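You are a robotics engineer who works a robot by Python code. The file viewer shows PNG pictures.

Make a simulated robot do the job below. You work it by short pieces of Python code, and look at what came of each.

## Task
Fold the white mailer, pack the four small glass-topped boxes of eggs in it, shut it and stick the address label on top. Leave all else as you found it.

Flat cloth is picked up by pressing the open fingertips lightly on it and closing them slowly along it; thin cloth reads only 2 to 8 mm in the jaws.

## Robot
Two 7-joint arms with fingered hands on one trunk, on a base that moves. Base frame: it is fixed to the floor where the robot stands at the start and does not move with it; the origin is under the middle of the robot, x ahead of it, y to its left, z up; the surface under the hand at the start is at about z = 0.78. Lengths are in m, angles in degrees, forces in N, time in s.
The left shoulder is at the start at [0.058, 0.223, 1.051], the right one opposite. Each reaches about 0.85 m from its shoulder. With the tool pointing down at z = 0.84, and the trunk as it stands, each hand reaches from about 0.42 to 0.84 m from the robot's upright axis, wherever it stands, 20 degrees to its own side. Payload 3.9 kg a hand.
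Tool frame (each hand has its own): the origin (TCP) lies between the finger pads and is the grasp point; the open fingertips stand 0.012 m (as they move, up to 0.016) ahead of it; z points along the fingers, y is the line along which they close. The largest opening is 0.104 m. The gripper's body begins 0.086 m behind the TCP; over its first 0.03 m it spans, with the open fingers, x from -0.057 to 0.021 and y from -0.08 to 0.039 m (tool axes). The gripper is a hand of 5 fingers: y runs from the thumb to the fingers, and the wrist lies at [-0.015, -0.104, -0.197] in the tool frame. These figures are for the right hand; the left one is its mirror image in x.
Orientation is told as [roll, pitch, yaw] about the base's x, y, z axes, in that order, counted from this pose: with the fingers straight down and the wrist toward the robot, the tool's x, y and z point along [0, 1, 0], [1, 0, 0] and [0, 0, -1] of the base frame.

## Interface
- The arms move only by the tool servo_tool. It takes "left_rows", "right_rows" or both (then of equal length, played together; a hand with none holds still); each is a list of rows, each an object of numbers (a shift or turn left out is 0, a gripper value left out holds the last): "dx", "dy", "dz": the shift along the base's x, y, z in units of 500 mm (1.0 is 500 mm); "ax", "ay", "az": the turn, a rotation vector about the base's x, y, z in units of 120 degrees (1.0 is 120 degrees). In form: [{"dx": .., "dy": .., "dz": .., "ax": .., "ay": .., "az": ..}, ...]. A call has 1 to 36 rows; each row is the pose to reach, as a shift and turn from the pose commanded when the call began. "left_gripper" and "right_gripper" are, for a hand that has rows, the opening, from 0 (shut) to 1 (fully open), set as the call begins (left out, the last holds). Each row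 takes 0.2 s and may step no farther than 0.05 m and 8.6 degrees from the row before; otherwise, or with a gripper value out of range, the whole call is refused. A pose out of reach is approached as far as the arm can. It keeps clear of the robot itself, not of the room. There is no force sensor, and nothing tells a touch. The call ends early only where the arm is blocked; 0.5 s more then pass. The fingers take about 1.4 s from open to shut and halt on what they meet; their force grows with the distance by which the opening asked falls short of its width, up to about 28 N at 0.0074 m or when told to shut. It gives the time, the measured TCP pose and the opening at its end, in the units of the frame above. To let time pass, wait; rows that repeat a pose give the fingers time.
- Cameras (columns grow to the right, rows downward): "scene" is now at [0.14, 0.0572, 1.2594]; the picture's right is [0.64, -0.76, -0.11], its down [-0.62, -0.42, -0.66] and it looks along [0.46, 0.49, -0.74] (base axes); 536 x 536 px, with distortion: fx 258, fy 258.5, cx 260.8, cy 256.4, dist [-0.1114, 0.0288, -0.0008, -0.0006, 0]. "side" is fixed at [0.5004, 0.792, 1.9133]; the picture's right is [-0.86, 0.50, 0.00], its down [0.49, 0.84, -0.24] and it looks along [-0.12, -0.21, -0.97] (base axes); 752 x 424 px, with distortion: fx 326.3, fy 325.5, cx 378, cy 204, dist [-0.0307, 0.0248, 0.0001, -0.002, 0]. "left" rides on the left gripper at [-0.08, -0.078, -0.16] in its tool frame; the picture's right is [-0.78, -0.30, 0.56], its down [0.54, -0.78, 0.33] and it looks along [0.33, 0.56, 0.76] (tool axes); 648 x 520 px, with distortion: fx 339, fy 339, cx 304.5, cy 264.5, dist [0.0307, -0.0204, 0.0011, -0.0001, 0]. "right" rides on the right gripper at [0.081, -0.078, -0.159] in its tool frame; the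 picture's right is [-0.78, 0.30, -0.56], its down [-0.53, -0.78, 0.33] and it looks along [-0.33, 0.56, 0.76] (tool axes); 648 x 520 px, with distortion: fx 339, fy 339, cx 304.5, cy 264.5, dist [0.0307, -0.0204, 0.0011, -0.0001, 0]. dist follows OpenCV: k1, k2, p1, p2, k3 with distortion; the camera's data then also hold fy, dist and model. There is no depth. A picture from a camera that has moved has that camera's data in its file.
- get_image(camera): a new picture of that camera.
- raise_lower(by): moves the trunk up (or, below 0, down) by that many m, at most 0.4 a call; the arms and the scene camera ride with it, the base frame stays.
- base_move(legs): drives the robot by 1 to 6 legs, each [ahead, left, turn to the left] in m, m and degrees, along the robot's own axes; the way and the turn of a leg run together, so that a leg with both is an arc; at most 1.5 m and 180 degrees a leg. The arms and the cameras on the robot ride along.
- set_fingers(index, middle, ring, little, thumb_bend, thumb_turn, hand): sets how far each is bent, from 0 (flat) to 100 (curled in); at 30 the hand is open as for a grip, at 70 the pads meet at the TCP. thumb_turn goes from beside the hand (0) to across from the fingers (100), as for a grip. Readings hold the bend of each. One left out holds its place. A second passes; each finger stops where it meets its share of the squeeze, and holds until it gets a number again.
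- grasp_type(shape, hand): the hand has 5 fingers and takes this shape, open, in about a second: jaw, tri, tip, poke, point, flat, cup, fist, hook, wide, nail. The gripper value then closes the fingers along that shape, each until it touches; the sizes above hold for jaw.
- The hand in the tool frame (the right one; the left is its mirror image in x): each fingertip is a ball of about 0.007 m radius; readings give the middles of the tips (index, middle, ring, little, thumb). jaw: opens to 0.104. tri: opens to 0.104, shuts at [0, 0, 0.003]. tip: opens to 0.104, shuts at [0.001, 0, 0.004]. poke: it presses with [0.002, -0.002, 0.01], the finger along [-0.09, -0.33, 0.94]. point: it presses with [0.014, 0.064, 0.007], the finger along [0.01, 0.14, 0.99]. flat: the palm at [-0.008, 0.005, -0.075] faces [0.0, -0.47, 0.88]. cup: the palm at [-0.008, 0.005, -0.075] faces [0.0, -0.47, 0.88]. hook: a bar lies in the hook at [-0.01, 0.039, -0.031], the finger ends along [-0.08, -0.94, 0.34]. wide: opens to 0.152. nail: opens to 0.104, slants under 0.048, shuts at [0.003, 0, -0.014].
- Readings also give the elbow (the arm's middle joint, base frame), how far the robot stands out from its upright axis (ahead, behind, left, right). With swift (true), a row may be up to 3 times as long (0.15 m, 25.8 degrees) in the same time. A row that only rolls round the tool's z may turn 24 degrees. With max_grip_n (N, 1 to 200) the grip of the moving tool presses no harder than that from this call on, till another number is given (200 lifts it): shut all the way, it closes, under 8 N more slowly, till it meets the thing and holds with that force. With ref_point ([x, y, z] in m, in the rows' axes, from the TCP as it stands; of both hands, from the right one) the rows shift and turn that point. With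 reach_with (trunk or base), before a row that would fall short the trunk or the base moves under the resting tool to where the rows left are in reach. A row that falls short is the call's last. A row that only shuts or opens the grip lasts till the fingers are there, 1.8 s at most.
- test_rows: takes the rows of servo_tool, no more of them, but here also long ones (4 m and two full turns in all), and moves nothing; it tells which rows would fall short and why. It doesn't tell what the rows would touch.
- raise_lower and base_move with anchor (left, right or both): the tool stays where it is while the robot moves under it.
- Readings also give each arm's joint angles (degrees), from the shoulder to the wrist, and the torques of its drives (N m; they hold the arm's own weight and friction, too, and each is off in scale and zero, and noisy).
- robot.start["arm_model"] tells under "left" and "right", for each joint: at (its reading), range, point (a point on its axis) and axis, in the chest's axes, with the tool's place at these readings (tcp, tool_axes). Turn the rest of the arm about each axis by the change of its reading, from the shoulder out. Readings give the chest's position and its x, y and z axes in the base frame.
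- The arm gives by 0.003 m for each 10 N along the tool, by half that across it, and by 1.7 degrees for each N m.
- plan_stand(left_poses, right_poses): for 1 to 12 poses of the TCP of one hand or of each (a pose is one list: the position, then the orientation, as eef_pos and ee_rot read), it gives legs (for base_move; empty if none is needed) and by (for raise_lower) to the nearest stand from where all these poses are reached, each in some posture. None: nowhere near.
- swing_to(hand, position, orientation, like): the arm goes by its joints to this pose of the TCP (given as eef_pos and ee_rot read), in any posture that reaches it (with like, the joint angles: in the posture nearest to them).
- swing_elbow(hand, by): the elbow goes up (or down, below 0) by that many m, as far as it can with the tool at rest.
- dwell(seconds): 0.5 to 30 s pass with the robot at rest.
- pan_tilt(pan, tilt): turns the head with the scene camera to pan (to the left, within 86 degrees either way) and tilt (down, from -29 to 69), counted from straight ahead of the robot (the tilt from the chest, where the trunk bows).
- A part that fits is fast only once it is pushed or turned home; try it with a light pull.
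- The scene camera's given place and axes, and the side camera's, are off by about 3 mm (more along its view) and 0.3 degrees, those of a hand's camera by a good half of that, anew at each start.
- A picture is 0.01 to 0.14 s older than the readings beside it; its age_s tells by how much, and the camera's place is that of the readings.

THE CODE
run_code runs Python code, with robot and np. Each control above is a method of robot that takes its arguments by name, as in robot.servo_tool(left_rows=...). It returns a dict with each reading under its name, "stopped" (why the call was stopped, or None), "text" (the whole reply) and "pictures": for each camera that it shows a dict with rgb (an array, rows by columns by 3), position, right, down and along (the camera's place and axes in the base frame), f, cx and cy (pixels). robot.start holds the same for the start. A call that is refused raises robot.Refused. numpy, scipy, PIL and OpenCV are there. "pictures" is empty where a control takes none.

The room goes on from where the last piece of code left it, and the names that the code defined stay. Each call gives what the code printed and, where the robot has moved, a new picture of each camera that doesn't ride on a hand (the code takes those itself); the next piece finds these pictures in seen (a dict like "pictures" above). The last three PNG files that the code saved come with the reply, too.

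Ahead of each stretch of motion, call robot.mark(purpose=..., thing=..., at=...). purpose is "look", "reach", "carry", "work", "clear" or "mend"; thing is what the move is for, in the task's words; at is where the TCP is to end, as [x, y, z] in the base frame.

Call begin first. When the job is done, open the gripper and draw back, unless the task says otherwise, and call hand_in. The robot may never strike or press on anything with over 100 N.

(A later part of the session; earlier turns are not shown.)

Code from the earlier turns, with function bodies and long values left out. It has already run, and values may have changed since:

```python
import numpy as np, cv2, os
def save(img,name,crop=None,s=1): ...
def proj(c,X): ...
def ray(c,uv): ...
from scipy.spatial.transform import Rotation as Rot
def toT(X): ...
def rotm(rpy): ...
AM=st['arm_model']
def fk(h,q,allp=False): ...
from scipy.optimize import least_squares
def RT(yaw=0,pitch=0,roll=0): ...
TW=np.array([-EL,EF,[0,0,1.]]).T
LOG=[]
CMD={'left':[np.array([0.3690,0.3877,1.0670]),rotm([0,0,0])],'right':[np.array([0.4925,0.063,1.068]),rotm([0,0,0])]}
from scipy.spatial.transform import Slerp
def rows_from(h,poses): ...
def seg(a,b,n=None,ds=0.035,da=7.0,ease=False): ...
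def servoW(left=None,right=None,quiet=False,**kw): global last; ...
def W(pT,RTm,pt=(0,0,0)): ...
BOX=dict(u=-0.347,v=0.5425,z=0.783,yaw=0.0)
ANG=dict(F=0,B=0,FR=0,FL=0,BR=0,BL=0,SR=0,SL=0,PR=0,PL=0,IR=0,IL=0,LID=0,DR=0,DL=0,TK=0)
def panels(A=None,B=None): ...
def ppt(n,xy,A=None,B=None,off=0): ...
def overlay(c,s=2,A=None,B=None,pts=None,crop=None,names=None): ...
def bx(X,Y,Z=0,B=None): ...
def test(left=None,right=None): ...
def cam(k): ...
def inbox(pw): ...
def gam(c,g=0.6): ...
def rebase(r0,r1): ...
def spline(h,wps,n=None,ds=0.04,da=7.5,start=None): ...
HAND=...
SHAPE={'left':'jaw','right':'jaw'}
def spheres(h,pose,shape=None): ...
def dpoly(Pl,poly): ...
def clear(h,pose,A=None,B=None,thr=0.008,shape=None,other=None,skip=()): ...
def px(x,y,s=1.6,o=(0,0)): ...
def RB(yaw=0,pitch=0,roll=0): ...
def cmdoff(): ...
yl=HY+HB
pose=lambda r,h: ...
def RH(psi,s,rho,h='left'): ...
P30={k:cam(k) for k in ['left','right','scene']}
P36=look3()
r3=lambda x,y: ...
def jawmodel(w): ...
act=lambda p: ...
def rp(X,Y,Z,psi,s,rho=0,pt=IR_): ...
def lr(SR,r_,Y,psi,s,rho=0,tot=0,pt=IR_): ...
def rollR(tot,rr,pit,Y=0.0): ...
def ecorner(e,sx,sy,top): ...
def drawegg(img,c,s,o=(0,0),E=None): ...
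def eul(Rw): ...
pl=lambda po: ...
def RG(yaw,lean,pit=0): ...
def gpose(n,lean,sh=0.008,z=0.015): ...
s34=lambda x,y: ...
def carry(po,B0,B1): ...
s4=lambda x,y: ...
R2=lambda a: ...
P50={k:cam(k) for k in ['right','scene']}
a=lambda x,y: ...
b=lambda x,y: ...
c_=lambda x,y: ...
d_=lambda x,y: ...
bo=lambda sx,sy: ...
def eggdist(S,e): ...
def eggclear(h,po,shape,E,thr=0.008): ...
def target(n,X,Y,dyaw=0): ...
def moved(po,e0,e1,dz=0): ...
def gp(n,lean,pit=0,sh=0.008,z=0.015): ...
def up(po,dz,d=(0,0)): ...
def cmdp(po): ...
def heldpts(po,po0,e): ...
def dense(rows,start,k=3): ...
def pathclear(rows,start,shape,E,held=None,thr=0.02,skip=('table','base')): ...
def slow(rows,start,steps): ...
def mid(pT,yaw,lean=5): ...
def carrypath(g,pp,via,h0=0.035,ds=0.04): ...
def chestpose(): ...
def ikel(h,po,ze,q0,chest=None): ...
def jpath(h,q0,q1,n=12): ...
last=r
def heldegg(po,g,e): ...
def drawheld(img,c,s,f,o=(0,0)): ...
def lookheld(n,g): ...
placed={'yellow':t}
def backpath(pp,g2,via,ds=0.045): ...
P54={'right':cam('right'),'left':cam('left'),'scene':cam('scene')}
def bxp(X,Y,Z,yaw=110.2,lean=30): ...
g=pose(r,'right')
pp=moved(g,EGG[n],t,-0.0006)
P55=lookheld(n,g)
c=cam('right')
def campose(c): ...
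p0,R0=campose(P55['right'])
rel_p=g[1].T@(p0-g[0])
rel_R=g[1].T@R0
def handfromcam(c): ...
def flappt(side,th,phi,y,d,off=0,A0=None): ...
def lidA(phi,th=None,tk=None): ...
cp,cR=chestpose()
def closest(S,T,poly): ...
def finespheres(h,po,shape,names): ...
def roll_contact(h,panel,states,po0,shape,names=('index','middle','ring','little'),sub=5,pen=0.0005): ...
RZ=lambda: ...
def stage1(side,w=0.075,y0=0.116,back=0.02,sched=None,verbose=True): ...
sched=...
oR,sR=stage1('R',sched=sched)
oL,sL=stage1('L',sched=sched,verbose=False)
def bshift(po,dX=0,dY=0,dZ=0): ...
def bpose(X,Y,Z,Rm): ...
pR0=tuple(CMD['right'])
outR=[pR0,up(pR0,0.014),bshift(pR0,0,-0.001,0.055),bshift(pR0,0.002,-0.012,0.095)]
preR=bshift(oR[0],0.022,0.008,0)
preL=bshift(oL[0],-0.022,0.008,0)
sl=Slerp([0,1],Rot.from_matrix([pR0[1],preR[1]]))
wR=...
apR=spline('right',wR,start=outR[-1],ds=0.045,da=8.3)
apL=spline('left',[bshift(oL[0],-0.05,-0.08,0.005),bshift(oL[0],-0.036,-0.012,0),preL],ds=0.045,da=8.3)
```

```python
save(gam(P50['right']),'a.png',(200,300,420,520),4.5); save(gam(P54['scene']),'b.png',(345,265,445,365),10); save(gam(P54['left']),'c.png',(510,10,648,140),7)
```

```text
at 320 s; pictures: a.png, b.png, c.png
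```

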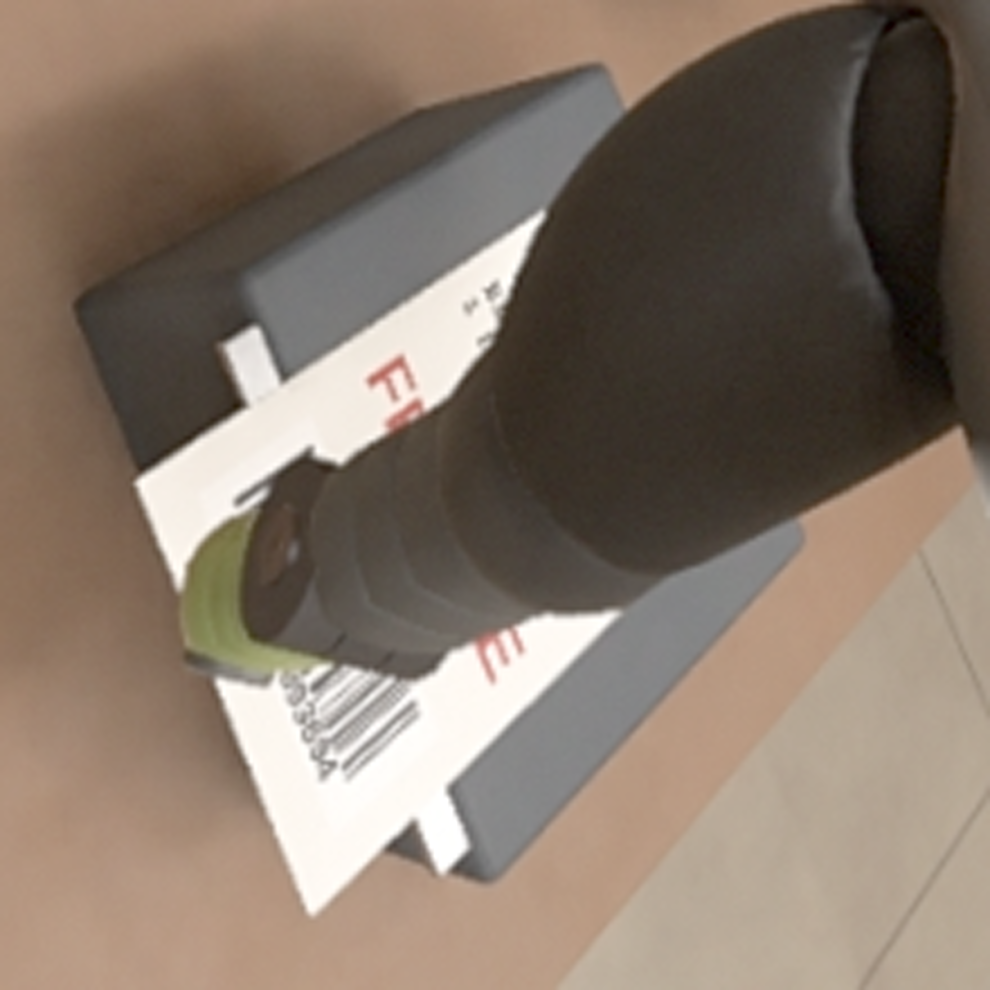

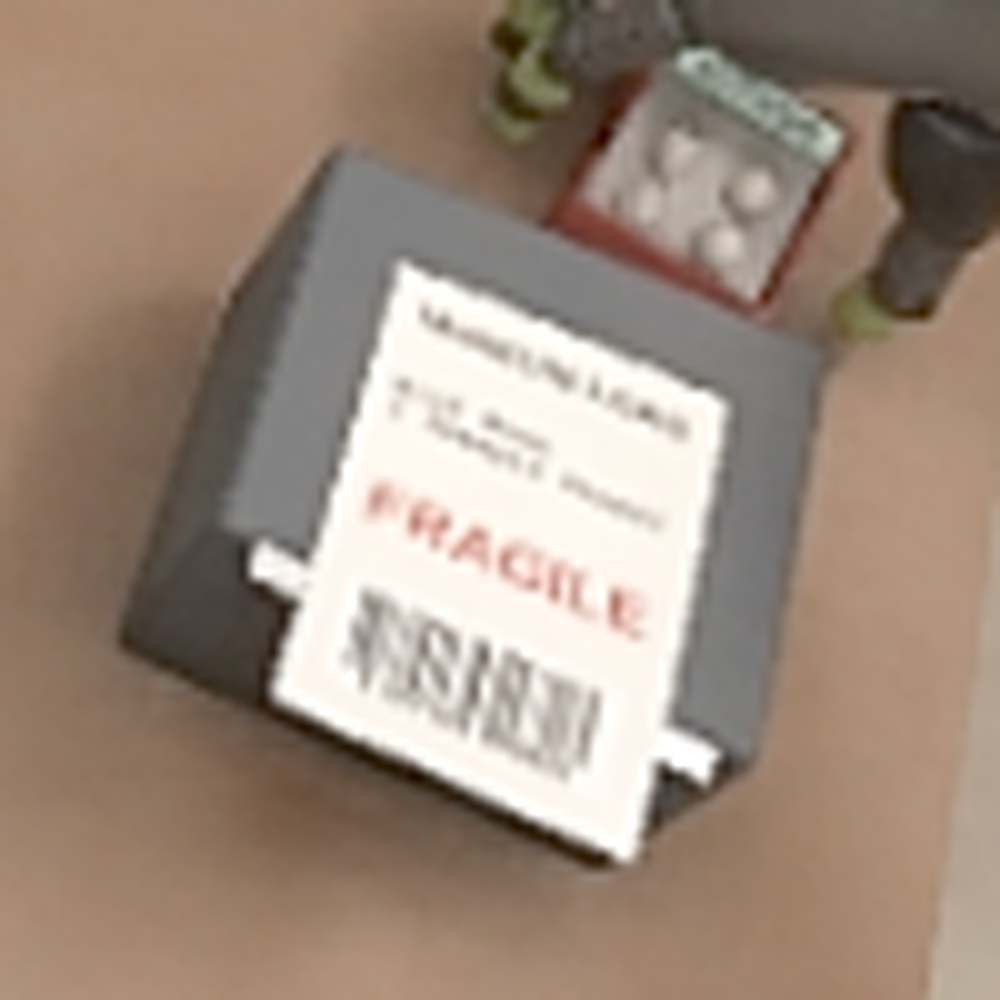

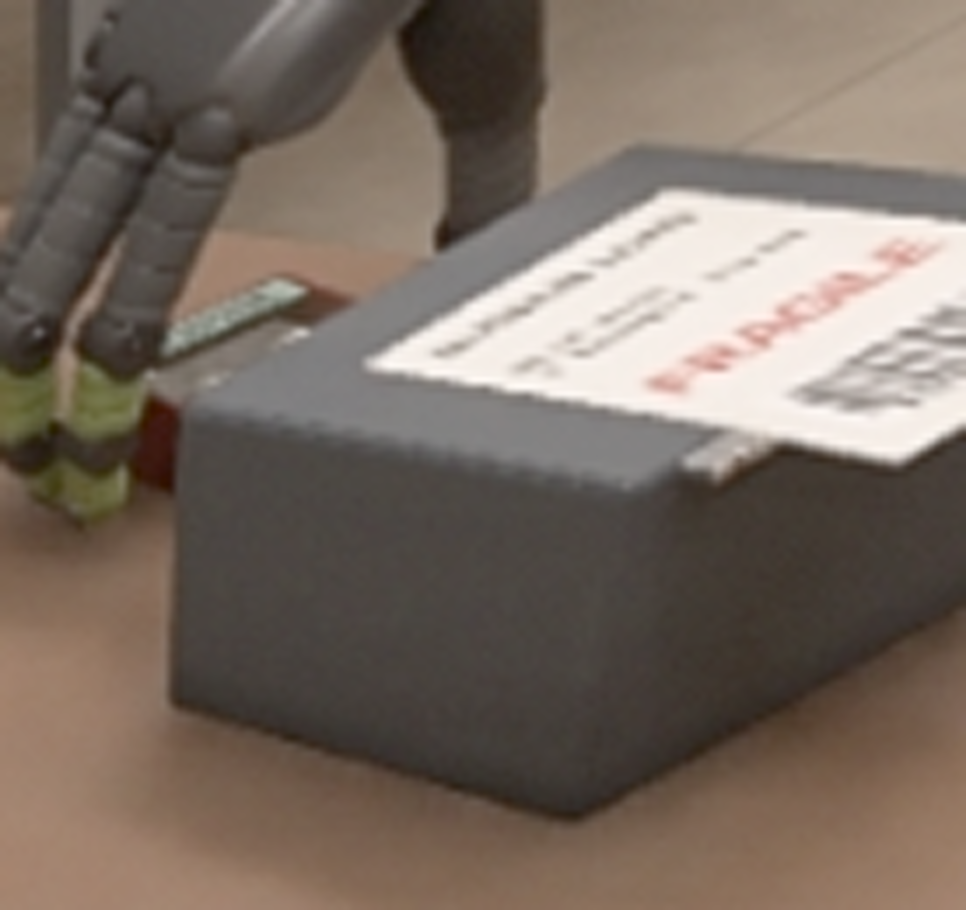

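```python
a=lambda x,y:(P50['right'],px(x,y,4.5,(200,300))); b=lambda x,y:(P54['scene'],px(x,y,10,(345,265))); c_=lambda x,y:(P54['left'],px(x,y,7,(510,10))); d_=lambda x,y:(P54['right'],px(x,y,1.6)); e_=lambda x,y:(P50['scene'],px(x,y,2))
OB={'NL':[a(134,483),b(272,697),c_(897,465),e_(782,494)],'NR':[a(311,917),b(630,866),e_(837,494)],'FL':[b(402,258),c_(360,367),d_(326,47),e_(759,431)],'FR':[b(730,402),c_(662,188),d_(217,290)],
'lipL':[a(221,342),b(248,575),c_(712,472)],'lipR':[a(443,875),b(707,785)],'topNL':[a(236,280),b(222,525),c_(640,490)],'topFL':[a(600,63),b(338,146),c_(180,408),d_(428,82)],'topFR':[a(803,530),b(830,350),c_(635,143),d_(322,452)],'topNR':[a(490,883),b(755,765)],'botNL':[a(74,303),b(117,640),c_(578,822)]}
def tri2(obs):
    A=np.zeros((3,3));bb=np.zeros(3)
    for c,uv in obs:
        d=ray(c,uv)[0] if isinstance(ray(c,uv),tuple) or np.ndim(ray(c,uv))==2 else ray(c,uv); d=d/np.linalg.norm(d); M=np.eye(3)-np.outer(d,d); A+=M; bb+=M@np.array(c['position'])
    p0=np.linalg.solve(A,bb)
    s=least_squares(lambda p:np.concatenate([proj(c,p)-uv for c,uv in obs]),p0,x_scale=0.01); return toT(s.x),np.round(s.fun,1)
LB={}
for k,o in OB.items():
    LB[k],res=tri2(o); print(k,np.round(LB[k],4),res)
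save(gam(P30['left']),'a.png',None,1.6); save(gam(P36['left']),'b.png',None,1.6)
```

```text
NL [-0.0079  0.4743  0.8461] [ 0.9 -1.1  0.   0.6  1.5  0.5 -0.3  1.1]
NR [0.0644 0.4695 0.8567] [ 0.  -0.1 -0.1 -0.1  0.5  0.3]
FL [-0.013   0.5866  0.8524] [-1.4  0.3  0.9 -0.9  0.2  0.1 -1.2  0.5]
FR [0.0634 0.587  0.8517] [-1.7  0.1  1.5 -0.1  0.3  0.1]
lipL [-0.0207  0.4989  0.8463] [ 0.7 -0.7 -0.2  0.3  1.3  0.8]
lipR [0.0762 0.4942 0.8562] [-0.   0.   0.  -0.1]
topNL [-0.0289  0.5065  0.8459] [ 0.7 -0.6 -0.3  0.7  0.8  0.5]
topFL [-0.0324  0.6133  0.8504] [ 0.8 -2.3 -0.7 -0.2  1.1 -1.5 -0.9  0.5]
topFR [0.085  0.6144 0.8497] [ 0.1 -0.9 -1.1  0.   0.6 -0.7 -0.1  0.2]
topNR [0.0856 0.5038 0.8532] [ 0.1 -0.  -0.2  0.3]
botNL [-0.0294  0.508   0.7739] [ 0.7 -0.9 -0.1  1.   1.   0.5]
at 320 s; pictures: a.png, b.png
```

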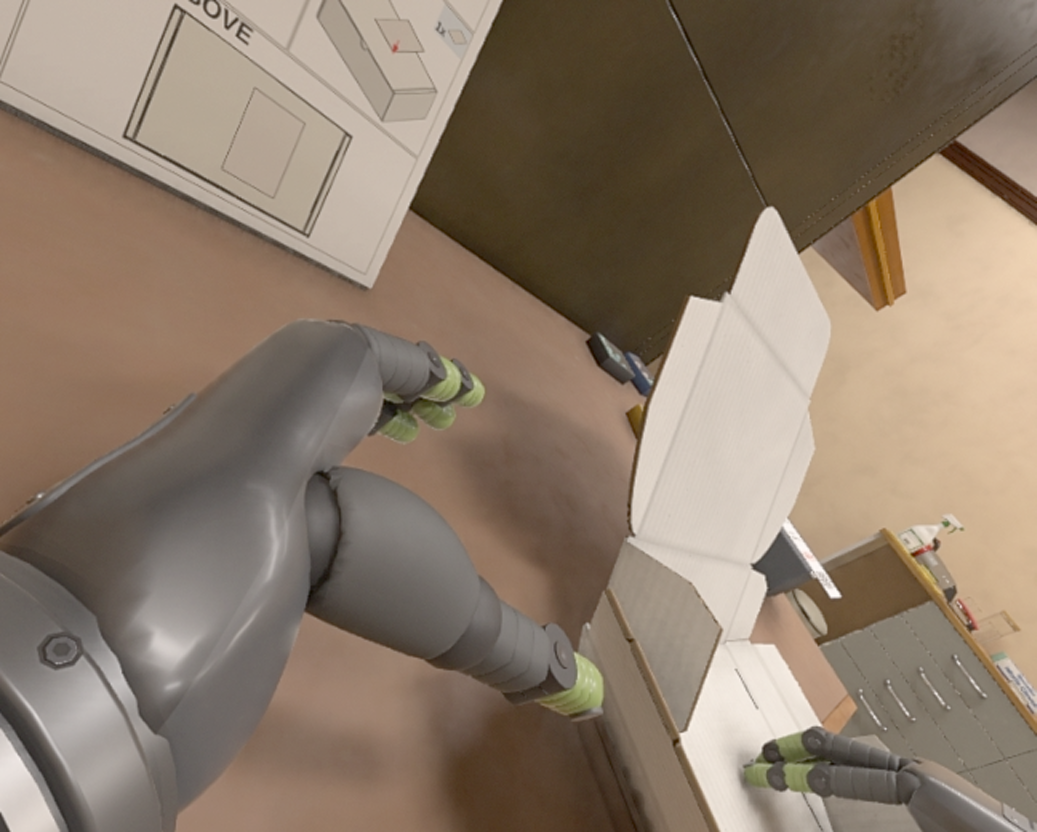

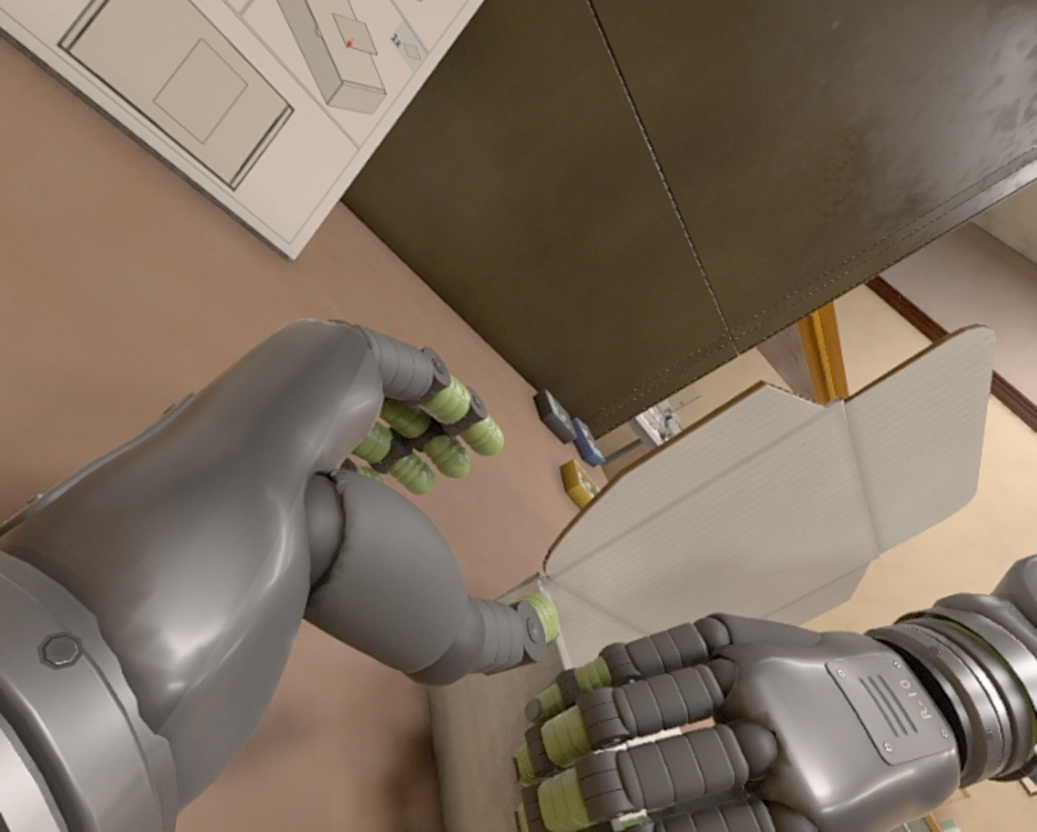

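```python
def nice(d): return {k:v for k,v in d.items() if not k.endswith(('FR','FL','BR','BL','SR','SL','IR','IL'))}
def stage2(h,sched,X=0.0,w=0.104,back=0.022,verbose=True,dth=88):
    s=1 if h=='right' else -1; shp=jawmodel(w)
    st=[(lidA(phi,dth,tk),RB(s*yw,pit,0)) for tk,phi,pit,yw in sched]
    I=HAND[shp]['thumb']; L=np.r_[0,np.cumsum(np.linalg.norm(np.diff(I[:,:3],axis=0),axis=1))]; pt=np.array([np.interp(back,L,I[:,k]) for k in range(3)])*[s,1,1]
    ax=st[0][1]@(I[0,:3]-I[8,:3]); ax/=np.linalg.norm(ax); nrm=np.cross(ax,RZ()@[1,0,0]); nrm*=np.sign(-(RZ().T@nrm)[1]); nrm/=np.linalg.norm(nrm)
    e=ppt('TK',(X,yl+0.23),st[0][0],off=-0.001)+nrm*0.012
    out,info=roll_contact(h,'TK',st,W(e,st[0][1],pt),shp,names=('thumb',))
    if verbose:
        for (A,_),po,(q,n,lb) in zip(st,out,info):
            tip=inbox(TW@ppt('TK',(X,yl+0.23),A))
            print(round(A['TK']),round(180-A['B']-A['LID']),np.round(inbox(po[0]),3),lb,'s',round((q[1]-yl-0.16)*1000),'n',np.round(RZ().T@n,2),'tip',np.round(tip[1:],3),nice(clear(h,po,A,shape=shp,thr=0.015)))
    return out,st
sc2=[(0,55,-26,0),(10,51,-24,0),(24,46,-18,0),(40,42,-11,0),(56,38,-4,0),(72,35,3,0),(86,32,7,0),(98,29,8,0),(105,26,7,0),(106,22,4,0)]
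o2,s2=stage2('right',sc2,X=-0.02)
```

```text
0 55 [-0.02  -0.018  0.232] ('thumb', 23) s 70 n [-0.   -0.64  0.77] tip [-0.05   0.264] {'thumb-TK': 0}
10 51 [-0.02  -0.039  0.216] ('thumb', 23) s 70 n [ 0.   -0.67  0.75] tip [-0.071  0.246] {'thumb-TK': 0, 'index-LID': 9, 'middle-LID': 8, 'ring-LID': 12}
24 46 [-0.02  -0.059  0.19 ] ('thumb', 23) s 70 n [ 0.   -0.74  0.67] tip [-0.094  0.217] {'thumb-TK': 0, 'index-LID': -5, 'middle-LID': -6, 'ring-LID': -2, 'little-LID': 13}
40 42 [-0.02  -0.069  0.163] ('thumb', 23) s 70 n [ 0.   -0.82  0.58] tip [-0.107  0.185] {'thumb-TK': 0, 'index-LID': -8, 'index-TK': 10, 'middle-LID': -7, 'ring-LID': -7, 'little-LID': 1}
56 38 [-0.02  -0.07   0.135] ('thumb', 23) s 70 n [ 0.   -0.88  0.47] tip [-0.11   0.152] {'thumb-TK': 0, 'index-LID': -8, 'index-TK': 9, 'middle-LID': -8, 'ring-LID': -8, 'little-LID': -8}
72 35 [-0.02  -0.063  0.113] ('thumb', 23) s 70 n [ 0.   -0.93  0.36] tip [-0.105  0.125] {'thumb-TK': 0, 'index-LID': -8, 'index-TK': 11, 'middle-LID': -7, 'ring-LID': -6, 'little-LID': -8, 'little-TK': 13}
86 32 [-0.02  -0.052  0.094] ('thumb', 23) s 70 n [ 0.   -0.96  0.3 ] tip [-0.095  0.104] {'palm-LID': 7, 'palm-TK': 8, 'thumb-TK': 0, 'index-LID': -9, 'middle-LID': -9, 'ring-LID': -8, 'little-LID': -6, 'little-TK': 12}
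98 29 [-0.02  -0.04   0.079] ('thumb', 23) s 70 n [ 0.   -0.96  0.28] tip [-0.083  0.088] {'palm-LID': 3, 'palm-TK': 4, 'thumb-F': -1, 'thumb-LID': 11, 'thumb-TK': 0, 'index-LID': -9, 'middle-LID': -6, 'ring-LID': -7, 'little-LID': -8}
105 26 [-0.02  -0.037  0.068] ('thumb', 81) s 11 n [ 0.   -0.98  0.19] tip [-0.075  0.077] {'palm-LID': 2, 'palm-TK': 4, 'thumb-F': -6, 'thumb-LID': 2, 'thumb-TK': -1, 'index-LID': -8, 'middle-LID': -6, 'ring-LID': -7, 'little-LID': -8}
106 22 [-0.02  -0.045  0.056] ('thumb', 91) s 0 n [-0.   -0.98  0.19] tip [-0.074  0.066] {'palm-LID': 2, 'palm-TK': 4, 'thumb-F': -3, 'thumb-LID': 1, 'thumb-TK': 0, 'index-LID': -9, 'middle-LID': -9, 'ring-LID': -9, 'little-LID': -8}
at 320 s; pictures: none, as the robot has not moved
```

```python
def vgrip(h,A,sig,gap,w,X,yw,x0):
    "thumb on the tuck with its tip sig beyond the edge, fingers gap above the lid"
    shp=jawmodel(w); pn=panels(A); s=1 if h=='right' else -1
    def mk(x): return bpose(X,x[0],x[1],RB(s*yw,x[2],0))
    def f(x):
        po=mk(x); sp=spheres(h,po,shp); T,poly=pn['TK']
        S,_=finespheres(h,po,shp,('thumb',)); Pl=(S[:,:3]-T[:3,3])@T[:3,:3]
        d=dpoly(Pl,poly); inner=(Pl[:,2]>-0.001)&(Pl[:,1]<yl+0.23)
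        d1=(np.where(inner,-d,d)-S[:,3]).min()
        F=np.vstack([sp[k] for k in ('index','middle','ring','little')]); ds=[]
        for m in ('LID','TK'):
            T2,poly2=pn[m]; P2=(F[:,:3]-T2[:3,3])@T2[:3,:3]; dd=dpoly(P2,poly2)
            if m=='LID': dd=np.where((P2[:,2]>-0.001)&(P2[:,1]<yl+0.16),-dd,dd)
            ds.append((dd-F[:,3]).min())
        tp=Pl[0]; e=np.array([tp[1]-(yl+0.23),tp[2]+0.001])
        ax=Pl[0]-Pl[8]; ax=ax[1:]/np.linalg.norm(ax[1:])
        sg=e@ax if sig>0 else e[0]
        return np.array([d1+0.0005,min(ds)-gap,sg-sig])*1000
    r=least_squares(f,x0,x_scale=[0.01,0.01,5],diff_step=None)
    return mk(r.x),r.x,r.fun
def stage2(h,sched,X=0.0,w=0.075,yw=0,verbose=True,dth=88,x0=None):
    out=[];st=[]; x=x0
    for tk,phi,sig,gap in sched:
        A=lidA(phi,dth,tk); tip=inbox(TW@ppt('TK',(X,yl+0.23),A))
        if x is None: x=np.array([tip[1]+0.02,tip[2]-0.015,-phi+25])
        elif st: x=x+np.r_[tip[1:]-ptip[1:],0]
        ptip=tip
        po,x,res=vgrip(h,A,sig*1e-3,gap*1e-3,w,X,yw,x); out.append(po); st.append(A)
        if verbose:
            S,lab=finespheres(h,po,jawmodel(w),('thumb',)); d,q,n,i=closest(S,*panels(A)['TK']); n=RZ().T@n
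            print(tk,phi,np.round(x,3),np.round(res,1),lab[i],'s',round((q[1]-yl-0.16)*1000),'n_el',round(np.degrees(np.arctan2(n[2],-n[1]))),'rad',round(np.degrees(np.arctan2(tip[2]-0.0755,0.082-tip[1]))),np.round(tip[1:],3),nice(clear(h,po,A,shape=jawmodel(w),thr=0.010)))
    return out,st
sc2=[(0,55,15,8),(10,51,15,6),(24,46,14,4),(40,42,12,3),(56,38,10,2),(72,35,7,1),(86,32,2,0),(96,30,-8,0),(103,28,-16,0),(106,25,-20,0),(106,21.5,-22,0)]
for w in (0.075,0.088):
    print(w); o2,s2=stage2('right',sc2,X=-0.02,w=w)
```

```text
0.075
0 55 [ -0.025   0.234 -31.018] [ 0. -0.  0.] ('thumb', 17) s 70 n_el 32 rad 55 [-0.05   0.264] {'thumb-TK': 0, 'index-LID': 9, 'middle-LID': 8}
10 51 [ -0.041   0.221 -19.743] [-0. -0.  0.] ('thumb', 17) s 70 n_el 20 rad 48 [-0.071  0.246] {'thumb-TK': 0, 'index-LID': 7, 'index-TK': 9, 'middle-LID': 6, 'middle-TK': 9, 'ring-LID': 10}
24 46 [-0.058  0.202 -4.49 ] [ 0. -0.  0.] ('thumb', 17) s 70 n_el 11 rad 39 [-0.094  0.217] {'thumb-TK': 0, 'index-LID': 5, 'index-TK': 7, 'middle-LID': 4, 'middle-TK': 7, 'ring-LID': 8, 'ring-TK': 9}
40 42 [-0.069  0.183 11.725] [-0.  0.  0.] ('thumb', 13) s 70 n_el -12 rad 30 [-0.107  0.185] {'thumb-TK': -1, 'index-LID': 4, 'index-TK': 5, 'middle-LID': 3, 'middle-TK': 5, 'ring-LID': 6, 'ring-TK': 7}
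56 38 [-0.074  0.163 27.798] [ 0. -0.  0.] ('thumb', 12) s 70 n_el -26 rad 22 [-0.11   0.152] {'thumb-TK': 0, 'index-LID': 2, 'index-TK': 4, 'middle-LID': 2, 'middle-TK': 4, 'ring-LID': 5, 'ring-TK': 5}
72 35 [-0.074  0.146 41.043] [-0. -0.  0.] ('thumb', 8) s 70 n_el -41 rad 15 [-0.105  0.125] {'thumb-TK': 0, 'index-LID': 1, 'index-TK': 4, 'middle-LID': 1, 'middle-TK': 5, 'ring-LID': 3, 'ring-TK': 4, 'little-LID': 10, 'little-TK': 10}
86 32 [-0.07   0.131 47.473] [-0.  0.  0.] ('thumb', 3) s 70 n_el -47 rad 9 [-0.095  0.104] {'thumb-TK': 0, 'index-LID': 0, 'index-TK': 6, 'middle-LID': 0, 'middle-TK': 10, 'ring-LID': 2, 'ring-TK': 8, 'little-LID': 4, 'little-TK': 5}
96 30 [-0.05   0.124 24.448] [ 0. -0. -0.] ('thumb', 0) s 62 n_el 24 rad 5 [-0.085  0.092] {'thumb-TK': 0, 'index-LID': 1, 'middle-LID': 0, 'ring-LID': 3}
103 28 [-0.041  0.118 18.69 ] [-0. -0.  0.] ('thumb', 0) s 54 n_el 15 rad 3 [-0.077  0.083] {'thumb-TK': -1, 'index-LID': 1, 'middle-LID': 0, 'ring-LID': 3}
106 25 [-0.038  0.112 18.091] [-0.  0. -0.] ('thumb', 0) s 50 n_el 9 rad -1 [-0.074  0.074] {'thumb-TK': -1, 'index-LID': 1, 'middle-LID': 0, 'ring-LID': 4}
106 21.5 [-0.039  0.105 19.96 ] [-0.  0.  0.] ('thumb', 0) s 48 n_el 6 rad -4 [-0.073  0.064] {'thumb-F': 6, 'thumb-TK': -1, 'index-LID': 1, 'middle-LID': 0, 'ring-LID': 4}
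0.088
0 55 [ -0.023   0.232 -34.681] [ 0. -0. -0.] ('thumb', 17) s 70 n_el 45 rad 55 [-0.05   0.264] {'thumb-TK': 0, 'index-LID': 9, 'middle-LID': 8}
10 51 [ -0.039   0.219 -24.223] [ 0. -0. -0.] ('thumb', 17) s 70 n_el 35 rad 48 [-0.071  0.246] {'thumb-TK': 0, 'index-LID': 7, 'middle-LID': 6}
24 46 [ -0.056   0.2   -10.327] [-0. -0.  0.] ('thumb', 17) s 70 n_el 26 rad 39 [-0.094  0.217] {'thumb-TK': 0, 'index-LID': 5, 'middle-LID': 4, 'ring-LID': 8}
40 42 [-0.065  0.18   3.754] [-0.  0.  0.] ('thumb', 13) s 70 n_el 5 rad 30 [-0.107  0.185] {'thumb-TK': -1, 'index-LID': 4, 'middle-LID': 3, 'ring-LID': 7}
56 38 [-0.069  0.158 16.679] [ 0.  0. -0.] ('thumb', 12) s 70 n_el -5 rad 22 [-0.11   0.152] {'thumb-TK': 0, 'index-LID': 3, 'middle-LID': 2, 'ring-LID': 5}
72 35 [-0.066  0.14  25.289] [-0.  0. -0.] ('thumb', 8) s 70 n_el -16 rad 15 [-0.105  0.125] {'thumb-TK': 0, 'index-LID': 1, 'middle-LID': 1, 'ring-LID': 4}
86 32 [-0.058  0.125 27.505] [ 0.  0. -0.] ('thumb', 3) s 70 n_el -17 rad 9 [-0.095  0.104] {'thumb-TK': 0, 'index-LID': 1, 'middle-LID': 0, 'ring-LID': 3, 'little-LID': 10}
96 30 [-0.041  0.119 15.459] [ 0. -0. -0.] ('thumb', 0) s 62 n_el 24 rad 5 [-0.085  0.092] {'thumb-TK': 0, 'index-LID': 1, 'middle-LID': 0, 'ring-LID': 4}
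103 28 [-0.032  0.114 11.57 ] [ 0. -0.  0.] ('thumb', 0) s 54 n_el 15 rad 3 [-0.077  0.083] {'thumb-TK': 0, 'index-LID': 1, 'middle-LID': 0, 'ring-LID': 4}
106 25 [-0.03   0.108 11.72 ] [0. 0. 0.] ('thumb', 0) s 50 n_el 9 rad -1 [-0.074  0.074] {'thumb-LID': 10, 'thumb-TK': 0, 'index-LID': 1, 'middle-LID': 0, 'ring-LID': 4}
106 21.5 [-0.031  0.102 13.909] [ 0.  0. -0.] ('thumb', 0) s 48 n_el 6 rad -4 [-0.073  0.064] {'thumb-F': 6, 'thumb-LID': 8, 'thumb-TK': 0, 'index-LID': 1, 'middle-LID': 0, 'ring-LID': 4}
at 320 s; pictures: none, as the robot has not moved
```

```python
sc2=[(0,55,16,8),(10,51,16,6),(24,46,15,4),(40,42,13,3),(56,38,10,2),(72,35,6,1),(86,32,0,0),(96,30,-9,0),(103,28,-16,0),(106,25,-20,0),(106,21.5,-22,0)]
o2,s2=stage2('right',sc2,X=-0.03,w=0.095)
stop=bpose(-0.075,0.104,0.052,RB(-72,10,0)); print(clear('left',stop,lidA(55,88,0),shape='jaw008',thr=0.015))
pin=bpose(0.018,0.045,0.09,RB(-60,15,0))
def lpick(yw,pit): return W([0.027,0.484,0.851],RT(yw,pit,0))
def lplace(yw,pit): return bpose(0.018,-0.044,0.078+0.104*np.sin(np.radians(90-pit)),RB(yw,pit,0))
def fik(h,pos,Rm,q,it=40):
    lo,hi=np.array(AM[h]['range']).T; md=(lo+hi)/2; hw=(hi-lo)/2; q=np.array(q,float)
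    for k in range(it):
        p,Rr,pts,ax=fk(h,q,True); e=np.r_[pos-p,0.3*Rot.from_matrix(Rm@Rr.T).as_rotvec()]
        J=np.vstack([np.cross(ax,p-pts).T,0.3*ax.T]); Ji=J.T@np.linalg.inv(J@J.T+1e-5*np.eye(6))
        gq=-((q-md)/hw)**7*0.6-((q-md)/hw)*0.02; dq=Ji@e+(np.eye(7)-Ji@J)@gq*(k<it-4)
        dq*=min(1,0.25/max(np.abs(dq).max(),1e-9)); q=q+np.degrees(dq)
    return q,np.linalg.norm(e),min((q-lo).min(),(hi-q).min()),pts[3]
ax0=toT(np.array(last['robot x, y, heading'][:2]+[0])); hd0=last['robot x, y, heading'][2]-21.6
def tocur(po,st):
    "pose as seen from stand st=(u,v,heading,dz), put into the present stand"
    Rz=Rot.from_euler('z',hd0-st[2],degrees=True).as_matrix()
    return (TW@(Rz@(toT(po[0])-np.array([st[0],st[1],st[3]]))+ax0),Rz@po[1])
def evalst(h,st,poses,q0,verbose=False):
    cp,cR=chestpose(); q=np.array(q0,float); worst=99; prev=None
    for nm,po in poses:
        pc=tocur(po,st)
        for p_ in (seg(prev,pc,ds=0.15,da=35) if prev else [pc]):
            q,e,m,el=fik(h,cR.T@(p_[0]-cp),cR.T@p_[1],q,14 if prev else 40)
        prev=pc; m=m if e<0.003 else -50; worst=min(worst,m)
        if verbose: print('  ',h,nm,np.round(q),round(m),round((cR@el+cp)[2]+st[3],2))
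    return worst
seqR=[('now',up(pR0,0.14)),('s1a',oR[0]),('s1b',oR[7]),('s1c',oR[-1]),('s2a',o2[0]),('s2b',o2[5]),('s2c',o2[-1]),('pick',lpick(0,68)),('place',lplace(0,68))]
seqL=[('s1a',oL[0]),('s1b',oL[7]),('s1c',oL[-1]),('stop',stop),('pin',pin)]
import time
t0=time.time(); st=(-0.19,0.0,20,0)
print(evalst('right',st,seqR,last['right_joint angles'],True),evalst('left',st,seqL,last['left_joint angles'],True),time.time()-t0)
```

```text
0 55 [ -0.022   0.231 -36.259] [ 0. -0. -0.] ('thumb', 18) s 70 n_el 60 rad 55 [-0.05   0.264] {'thumb-TK': 0, 'index-LID': 9, 'middle-LID': 8}
10 51 [ -0.039   0.219 -26.093] [ 0. -0.  0.] ('thumb', 18) s 70 n_el 50 rad 48 [-0.071  0.246] {'thumb-TK': 0, 'index-LID': 7, 'middle-LID': 6}
24 46 [ -0.055   0.199 -12.654] [-0. -0.  0.] ('thumb', 17) s 70 n_el 33 rad 39 [-0.094  0.217] {'thumb-TK': 0, 'index-LID': 5, 'middle-LID': 4, 'ring-LID': 8}
40 42 [-0.064  0.179  0.698] [-0.  0. -0.] ('thumb', 15) s 70 n_el 22 rad 30 [-0.107  0.185] {'thumb-TK': 0, 'index-LID': 4, 'middle-LID': 3, 'ring-LID': 7}
56 38 [-0.067  0.157 11.959] [ 0. -0. -0.] ('thumb', 12) s 70 n_el 9 rad 22 [-0.11   0.152] {'thumb-TK': 0, 'index-LID': 3, 'middle-LID': 2, 'ring-LID': 5}
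72 35 [-0.063  0.139 18.674] [-0. -0. -0.] ('thumb', 7) s 70 n_el -3 rad 15 [-0.105  0.125] {'thumb-TK': -1, 'index-LID': 2, 'middle-LID': 1, 'ring-LID': 4}
86 32 [-0.05   0.126 14.586] [ 0. -0.  0.] ('thumb', 0) s 70 n_el 36 rad 9 [-0.095  0.104] {'thumb-TK': 0, 'index-LID': 1, 'middle-LID': 0, 'ring-LID': 3}
96 30 [-0.036  0.117 11.225] [-0.  0.  0.] ('thumb', 0) s 61 n_el 24 rad 5 [-0.085  0.092] {'thumb-TK': -1, 'index-LID': 1, 'middle-LID': 0, 'ring-LID': 4}
103 28 [-0.028  0.112  8.646] [ 0. -0. -0.] ('thumb', 0) s 54 n_el 15 rad 3 [-0.077  0.083] {'thumb-LID': 7, 'thumb-TK': 0, 'index-LID': 1, 'middle-LID': 0, 'ring-LID': 4}
106 25 [-0.027  0.107  9.171] [ 0. -0. -0.] ('thumb', 21) s 29 n_el 9 rad -1 [-0.074  0.074] {'thumb-LID': 2, 'thumb-TK': 0, 'index-LID': 1, 'middle-LID': 0, 'ring-LID': 4}
106 21.5 [-0.028  0.101 11.547] [ 0.  0. -0.] ('thumb', 21) s 27 n_el 6 rad -4 [-0.073  0.064] {'thumb-F': 5, 'thumb-LID': 2, 'thumb-TK': 0, 'index-LID': 1, 'middle-LID': 0, 'ring-LID': 4}
{'thumb-B': -1, 'thumb-LID': -1, 'thumb-BL': 10, 'thumb-SL': 12, 'thumb-PL': 8, 'thumb-IL': 8, 'thumb-DL': 4, 'index-B': 11, 'index-LID': 12}
   right now [ 76.  33. -73.  89.  80. -51. -49.] 55 1.08
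   right s1a [ 19.  -2.  -5. 103.  -7. -38.  90.] 21 0.85
   right s1b [ 14.   3. -19. 118. -17. -55.  99.] 26 0.84
   right s1c [  9.  10. -24. 129. -13. -74.  90.] 15 0.84
   right s2a [100.   2. -88.  52.  93. -96.  51.] 19 1.2
   right s2b [  88.   15. -102.  113.   26.  -91.  103.] 24 1.13
   right s2c [ 80.  16. -94. 101.  27. -84.  91.] 31 1.08
   right pick [  5.  66. -64. 115. -77. -90. 125.] 25 1.01
   right place [ 18.  16. -58. 104. -81. -59.  90.] 39 0.85
   left s1a [ 36.  34. -48. 106. 157.  54. -28.] 7 0.93
   left s1b [ 28.  23. -42. 118. 159.  65. -49.] 5 0.89
   left s1c [  9.   9. -27. 128. 164.  75. -88.] 0 0.84
   left stop [ 71.  13. -63.  35. 103. -60. -67.] 33 1.05
   left pin [ 67.  22. -70.  74.  79. -42. -18.] 45 1.03
15.475341183385837 0.3159983800204884 0.2651035785675049
at 320 s; pictures: none, as the robot has not moved
```

```python
res=[];t0=time.time()
for u in (-0.28,-0.21,-0.14):
  for v in (-0.10,-0.05,0.0):
    for hd in (5,15,25,35):
      for dz in (0,0.08):
        st=(u,v,hd,dz); a_=evalst('right',st,seqR,last['right_joint angles']); b1=evalst('left',st,seqL[:3],last['left_joint angles']); b2=evalst('left',st,[seqL[0]]+seqL[3:],last['left_joint angles'])
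        res.append((round(min(a_,b1,b2)),st,round(a_),round(b1),round(b2)))
res.sort(key=lambda x:-x[0]); print(time.time()-t0)
for x in res[:14]: print(x)
res.sort(key=lambda x:-min(x[2],x[3])); print()
for x in res[:8]: print(x)
```

```text
21.137259006500244
(19, (-0.28, 0.0, 5, 0.08), 19, 20, 29)
(11, (-0.28, 0.0, 15, 0), 11, 16, 18)
(10, (-0.28, -0.05, 5, 0.08), 10, 20, 28)
(10, (-0.21, 0.0, 25, 0), 10, 20, 20)
(9, (-0.28, -0.05, 5, 0), 9, 18, 18)
(9, (-0.28, 0.0, 5, 0), 18, 9, 19)
(9, (-0.21, 0.0, 15, 0.08), 15, 9, 22)
(5, (-0.21, 0.0, 15, 0), 17, 5, 9)
(2, (-0.21, 0.0, 5, 0.08), 2, 11, 18)
(1, (-0.21, 0.0, 5, 0), 1, 6, 10)
(-9, (-0.28, 0.0, 15, 0.08), -9, 21, 29)
(-22, (-0.28, 0.0, 25, 0), -22, 21, 16)
(-37, (-0.28, -0.05, 15, 0), 19, -37, -28)
(-50, (-0.28, -0.1, 15, 0), 16, 20, -50)

(19, (-0.28, 0.0, 5, 0.08), 19, 20, 29)
(-50, (-0.28, -0.05, 15, 0.08), 20, 18, -50)
(-50, (-0.21, -0.05, 25, 0), 18, 22, -50)
(-50, (-0.14, 0.0, 25, 0), 18, 21, -50)
(-50, (-0.28, -0.1, 15, 0), 16, 20, -50)
(-50, (-0.28, -0.1, 25, 0), 17, 16, -50)
(-50, (-0.21, -0.1, 25, 0), 16, 19, -50)
(-50, (-0.14, -0.05, 35, 0), 16, 21, -50)
at 320 s; pictures: none, as the robot has not moved
```

```python
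o2L,_=stage2('left',sc2,X=0.03,w=0.093,verbose=False)
stopR=bpose(0.075,0.104,0.052,RB(72,10,0))
seqR2=seqR[:4]+[('stop',stopR)]+seqR[-2:]; seqL2=seqL[:3]+[('s2a',o2L[0]),('s2b',o2L[5]),('s2c',o2L[-1]),('pin',pin)]
res=[];t0=time.time()
for u in (-0.28,-0.24,-0.20,-0.16):
  for v in (-0.07,-0.04,-0.01,0.02):
    for hd in (10,16,22,28,34):
        st=(u,v,hd,0); qr=last['right_joint angles']; ql=last['left_joint angles']
        a_=evalst('right',st,seqR,qr); b1=evalst('left',st,seqL,ql); a2=evalst('right',st,seqR2,qr); b2=evalst('left',st,seqL2,ql)
        res.append((st,round(a_),round(b1),round(a2),round(b2)))
print(time.time()-t0)
res.sort(key=lambda x:-min(x[1],x[2])); print(*res[:8],sep='\n'); print()
res.sort(key=lambda x:-min(x[3],x[4])); print(*res[:8],sep='\n')
```

```text
42.44564247131348
((-0.28, -0.04, 10, 0), 19, 18, -91, -50)
((-0.28, -0.07, 10, 0), 15, 16, -86, -82)
((-0.28, -0.01, 10, 0), 16, 14, -50, -47)
((-0.2, -0.01, 22, 0), 14, 19, 6, 16)
((-0.24, -0.01, 10, 0), 18, 12, -96, -53)
((-0.24, -0.04, 10, 0), 11, 11, -50, -55)
((-0.24, -0.01, 16, 0), 15, 11, 8, -54)
((-0.24, -0.01, 22, 0), 11, 20, 9, 10)

((-0.16, -0.01, 22, 0), 18, -50, 10, 18)
((-0.16, 0.02, 28, 0), 11, -56, 10, 17)
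((-0.24, -0.01, 22, 0), 11, 20, 9, 10)
((-0.16, -0.01, 28, 0), 15, -50, 12, 7)
((-0.2, -0.01, 22, 0), 14, 19, 6, 16)
((-0.2, 0.02, 28, 0), 6, 18, 6, 13)
((-0.16, 0.02, 34, 0), 7, -50, 7, 6)
((-0.24, 0.02, 28, 0), 2, 19, 2, 8)
at 320 s; pictures: none, as the robot has not moved
```

```python
def testst(h,st,poses,pre=()):
    rows=list(pre); names=['pre']*len(rows); prev=rows[-1] if rows else CMD[h]
    for nm,po in poses:
        pc=tocur(po,st); s_=seg(prev,pc,ds=0.16,da=45); rows+=s_; names+=[nm]*len(s_); prev=pc
    t=robot.test_rows(**{h+'_rows':rows_from(h,rows[:36])}); print(h,len(rows),[(i+1,n) for i,n in enumerate(names) if i==len(names)-1 or names[i+1]!=n],'\n   ',t['text'].split('\n')[0][:330])
for st in ((-0.21,-0.015,21,0),(-0.27,-0.035,11,0)):
    print(st,evalst('right',st,seqR,last['right_joint angles'],True),evalst('left',st,seqL,last['left_joint angles'],True))
    testst('right',st,seqR[1:-2],pre=[up(pR0,0.14)]); testst('left',st,seqL)
```

```text
right now [ 75.  37. -72.  89.  83. -51. -53.] 55 1.08
   right s1a [ 20.  -1.  -0. 102.  -1. -37.  84.] 22 0.85
   right s1b [ 13.   3. -13. 119. -12. -53.  95.] 25 0.84
   right s1c [  7.  12. -19. 129.  -9. -73.  87.] 15 0.84
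   right s2a [100.   6. -88.  55.  94. -96.  50.] 19 1.2
   right s2b [  87.   21. -100.  115.   24.  -90.  101.] 25 1.12
   right s2c [ 79.  21. -92. 103.  27. -83.  89.] 32 1.08
   right pick [  6.  70. -65. 114. -74. -91. 129.] 24 1.03
   right place [ 18.  21. -56. 105. -79. -58.  92.] 39 0.86
   left s1a [ 21.   2. -17. 103. -20. -41. 109.] 25 0.85
   left s1b [ 18.   2. -27. 114. -24. -57. 108.] 25 0.85
   left s1c [ 13.   7. -32. 124. -19. -76.  95.] 20 0.84
   left stop [ 72.   4. -54.  23.  95. -62. -72.] 21 1.06
   left pin [ 64.  14. -62.  69.  73. -46. -21.] 37 1.01
(-0.21, -0.015, 21, 0) 14.955726328951982 19.819233966144722
right 12 [(1, 'pre'), (5, 's1a'), (6, 's1b'), (7, 's1c'), (9, 's2a'), (11, 's2b'), (12, 's2c')] 
    every row is in reach
left 9 [(3, 's1a'), (4, 's1b'), (5, 's1c'), (8, 'stop'), (9, 'pin')] 
    every row is in reach
   right now [ 74.  28. -67.  78.  89. -56. -69.] 51 1.07
   right s1a [ 26.   1.  -4.  93.  12. -35.  76.] 24 0.87
   right s1b [ 18.   5. -14. 112.   1. -50.  87.] 28 0.85
   right s1c [ 13.  16. -19. 123.   4. -68.  82.] 21 0.85
   right s2a [ 99.  -1. -86.  47.  92. -96.  39.] 19 1.2
   right s2b [ 82.  22. -95. 115.  22. -82.  90.] 29 1.1
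   right s2c [ 75.  20. -88. 102.  26. -76.  79.] 39 1.06
   right pick [ 17.  68. -68. 105. -76. -76. 137.] 35 1.03
   right place [ 23.  24. -60. 104. -77. -52.  98.] 40 0.88
   left s1a [ 23.  16. -29. 108. 148.  55. -46.] 16 0.87
   left s1b [ 18.   5. -31. 116. 145.  66. -61.] 19 0.85
   left s1c [  7.  -2. -29. 125. 148.  78. -87.] 16 0.83
   left stop [ 72.  21. -73.  48. 106. -49. -54.] 44 1.05
   left pin [ 73.  23. -81.  75.  72. -34.   1.] 46 1.06
(-0.27, -0.035, 11, 0) 18.68099803071705 16.06616573513935
right 12 [(1, 'pre'), (5, 's1a'), (6, 's1b'), (7, 's1c'), (9, 's2a'), (11, 's2b'), (12, 's2c')] 
    every row is in reach
left 9 [(3, 's1a'), (4, 's1b'), (5, 's1c'), (8, 'stop'), (9, 'pin')] 
    left hand would fall short: row 3, 4, 5, 6, 7, 8, 9 (row 3: joint 1, 2, 5 at its end (1 is at the shoulder); short by 0.055 m and 18.0 degrees; another posture of the arm reaches the last pose; with reach_with the robot looks for a place from which the rows are in reach)
at 323 s; pictures: scene, side
```

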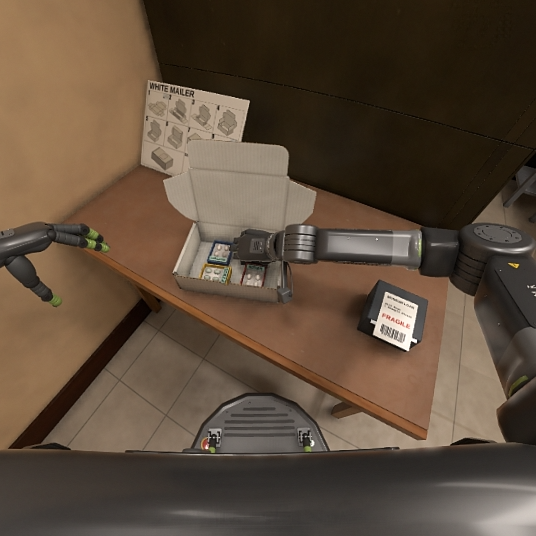

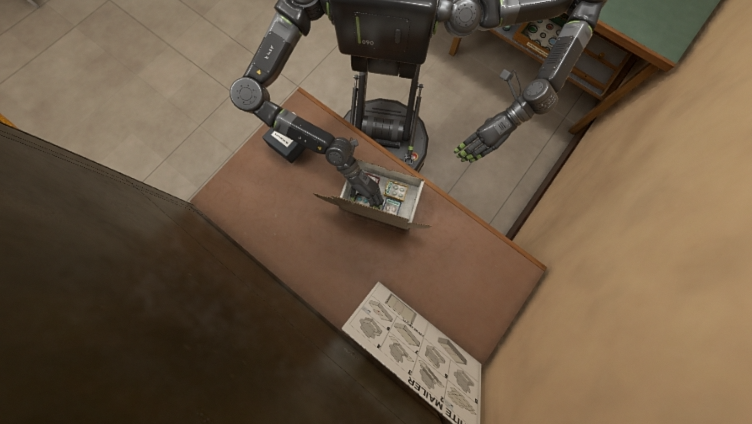

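```python
def arcleg(st):
    a0=toT(np.array(last['robot x, y, heading'][:2]+[0])); h0=last['robot x, y, heading'][2]-21.6; th=st[2]-h0
    d=Rot.from_euler('z',-(h0+th/2),degrees=True).apply([st[0]-a0[0],st[1]-a0[1],0]); k=1/np.sinc(th/360)
    return [float(d[1]*k),float(-d[0]*k),float(th)]
ST=(-0.21,-0.012,21,0); leg=arcleg(ST); print(leg)
outR=[pR0,up(pR0,0.014),bshift(pR0,0,-0.001,0.05),bshift(pR0,0.004,-0.006,0.092),bshift(pR0,0.025,-0.012,0.13),(TW@bx(0.105,0.015,0.165),sl(0.05).as_matrix())]
print(pathclear(outR,pR0,jawmodel(0.082),placed))
robot.mark(purpose='clear',thing='black box of eggs',at=[float(x) for x in outR[-1][0]])
r=servoW(right=outR[:1],right_gripper=0.082/0.104,quiet=True); print(r['right_grip_width'])
r=servoW(right=outR[1:]); SHAPE['right']=jawmodel(0.082)
P57={k:cam(k) for k in ['left','right','scene']}
r0=last
robot.mark(purpose='reach',thing='dust flaps of the mailer',at=[float(x) for x in oR[0][0]])
r=robot.base_move(legs=[leg]); LOG.append(r); rebase(r0,r); last=r
print(r['stopped'],'axis',toT(np.array(r['robot x, y, heading'][:2]+[0])), r['robot x, y, heading'][2]-21.6)
co=cmdoff(); print(co)
for h in CMD: print(h,np.round(inbox(np.array(r[h+'_eef_pos'])),3),(np.array(r[h+'_eef_pos'])-CMD[h][0])@TW*1000, np.degrees(Rot.from_matrix(rotm(r[h+'_ee_rot'])@CMD[h][1].T).as_rotvec())@TW)
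P58={k:cam(k) for k in ['left','right','scene']}
save(drawegg(overlay(gam(P57['left']),1.6),P57['left'],1.6,E=placed),'a.png'); save(overlay(gam(P58['right']),1.6),'b.png'); save(overlay(gam(P58['left']),1.6),'c.png')
```

```text
[-0.06524120246771879, 0.1789864794734916, -8.699999999999996]
{'thumb-IR': (8.0, 0.0), 'ring-B': (16.0, 0.0), 'little-B': (13.0, 0.0), 'thumb-red': (15.3, 0.0), 'thumb-black': (4.5, 0.0), 'index-blue': (11.7, 0.0), 'index-black': (4.1, 0.0), 'middle-blue': (6.1, 0.0), 'middle-black': (4.0, 0.0), 'ring-blue': (12.3, 0.0), 'ring-black': (5.7, 0.0), 'little-LID': (16.0, 2.0)}
0.0826
right err [-0.631  -0.7812 -0.4   ] rot [-67.3212  15.5929 -15.8583] w 0.0821 q [88.8, 42.6, -93.0, 117.7, 53.5, -44.0, 5.2]
None axis [-0.2109 -0.0122  0.    ] 20.9
{'left': array([-1.1, -0.5,  0. ]), 'right': array([-2.9, -1.7, -1.2])}
left [-0.346 -0.225  0.22 ] [-1.1071 -1.1668  0.1   ] [ 43.692   54.4743 -12.7976]
right [ 0.003 -0.067  0.164] [-2.2923 -1.873  -0.5   ] [-64.3191  25.7988 -15.69  ]
at 332 s; pictures: scene, side, a.png, b.png, c.png
```

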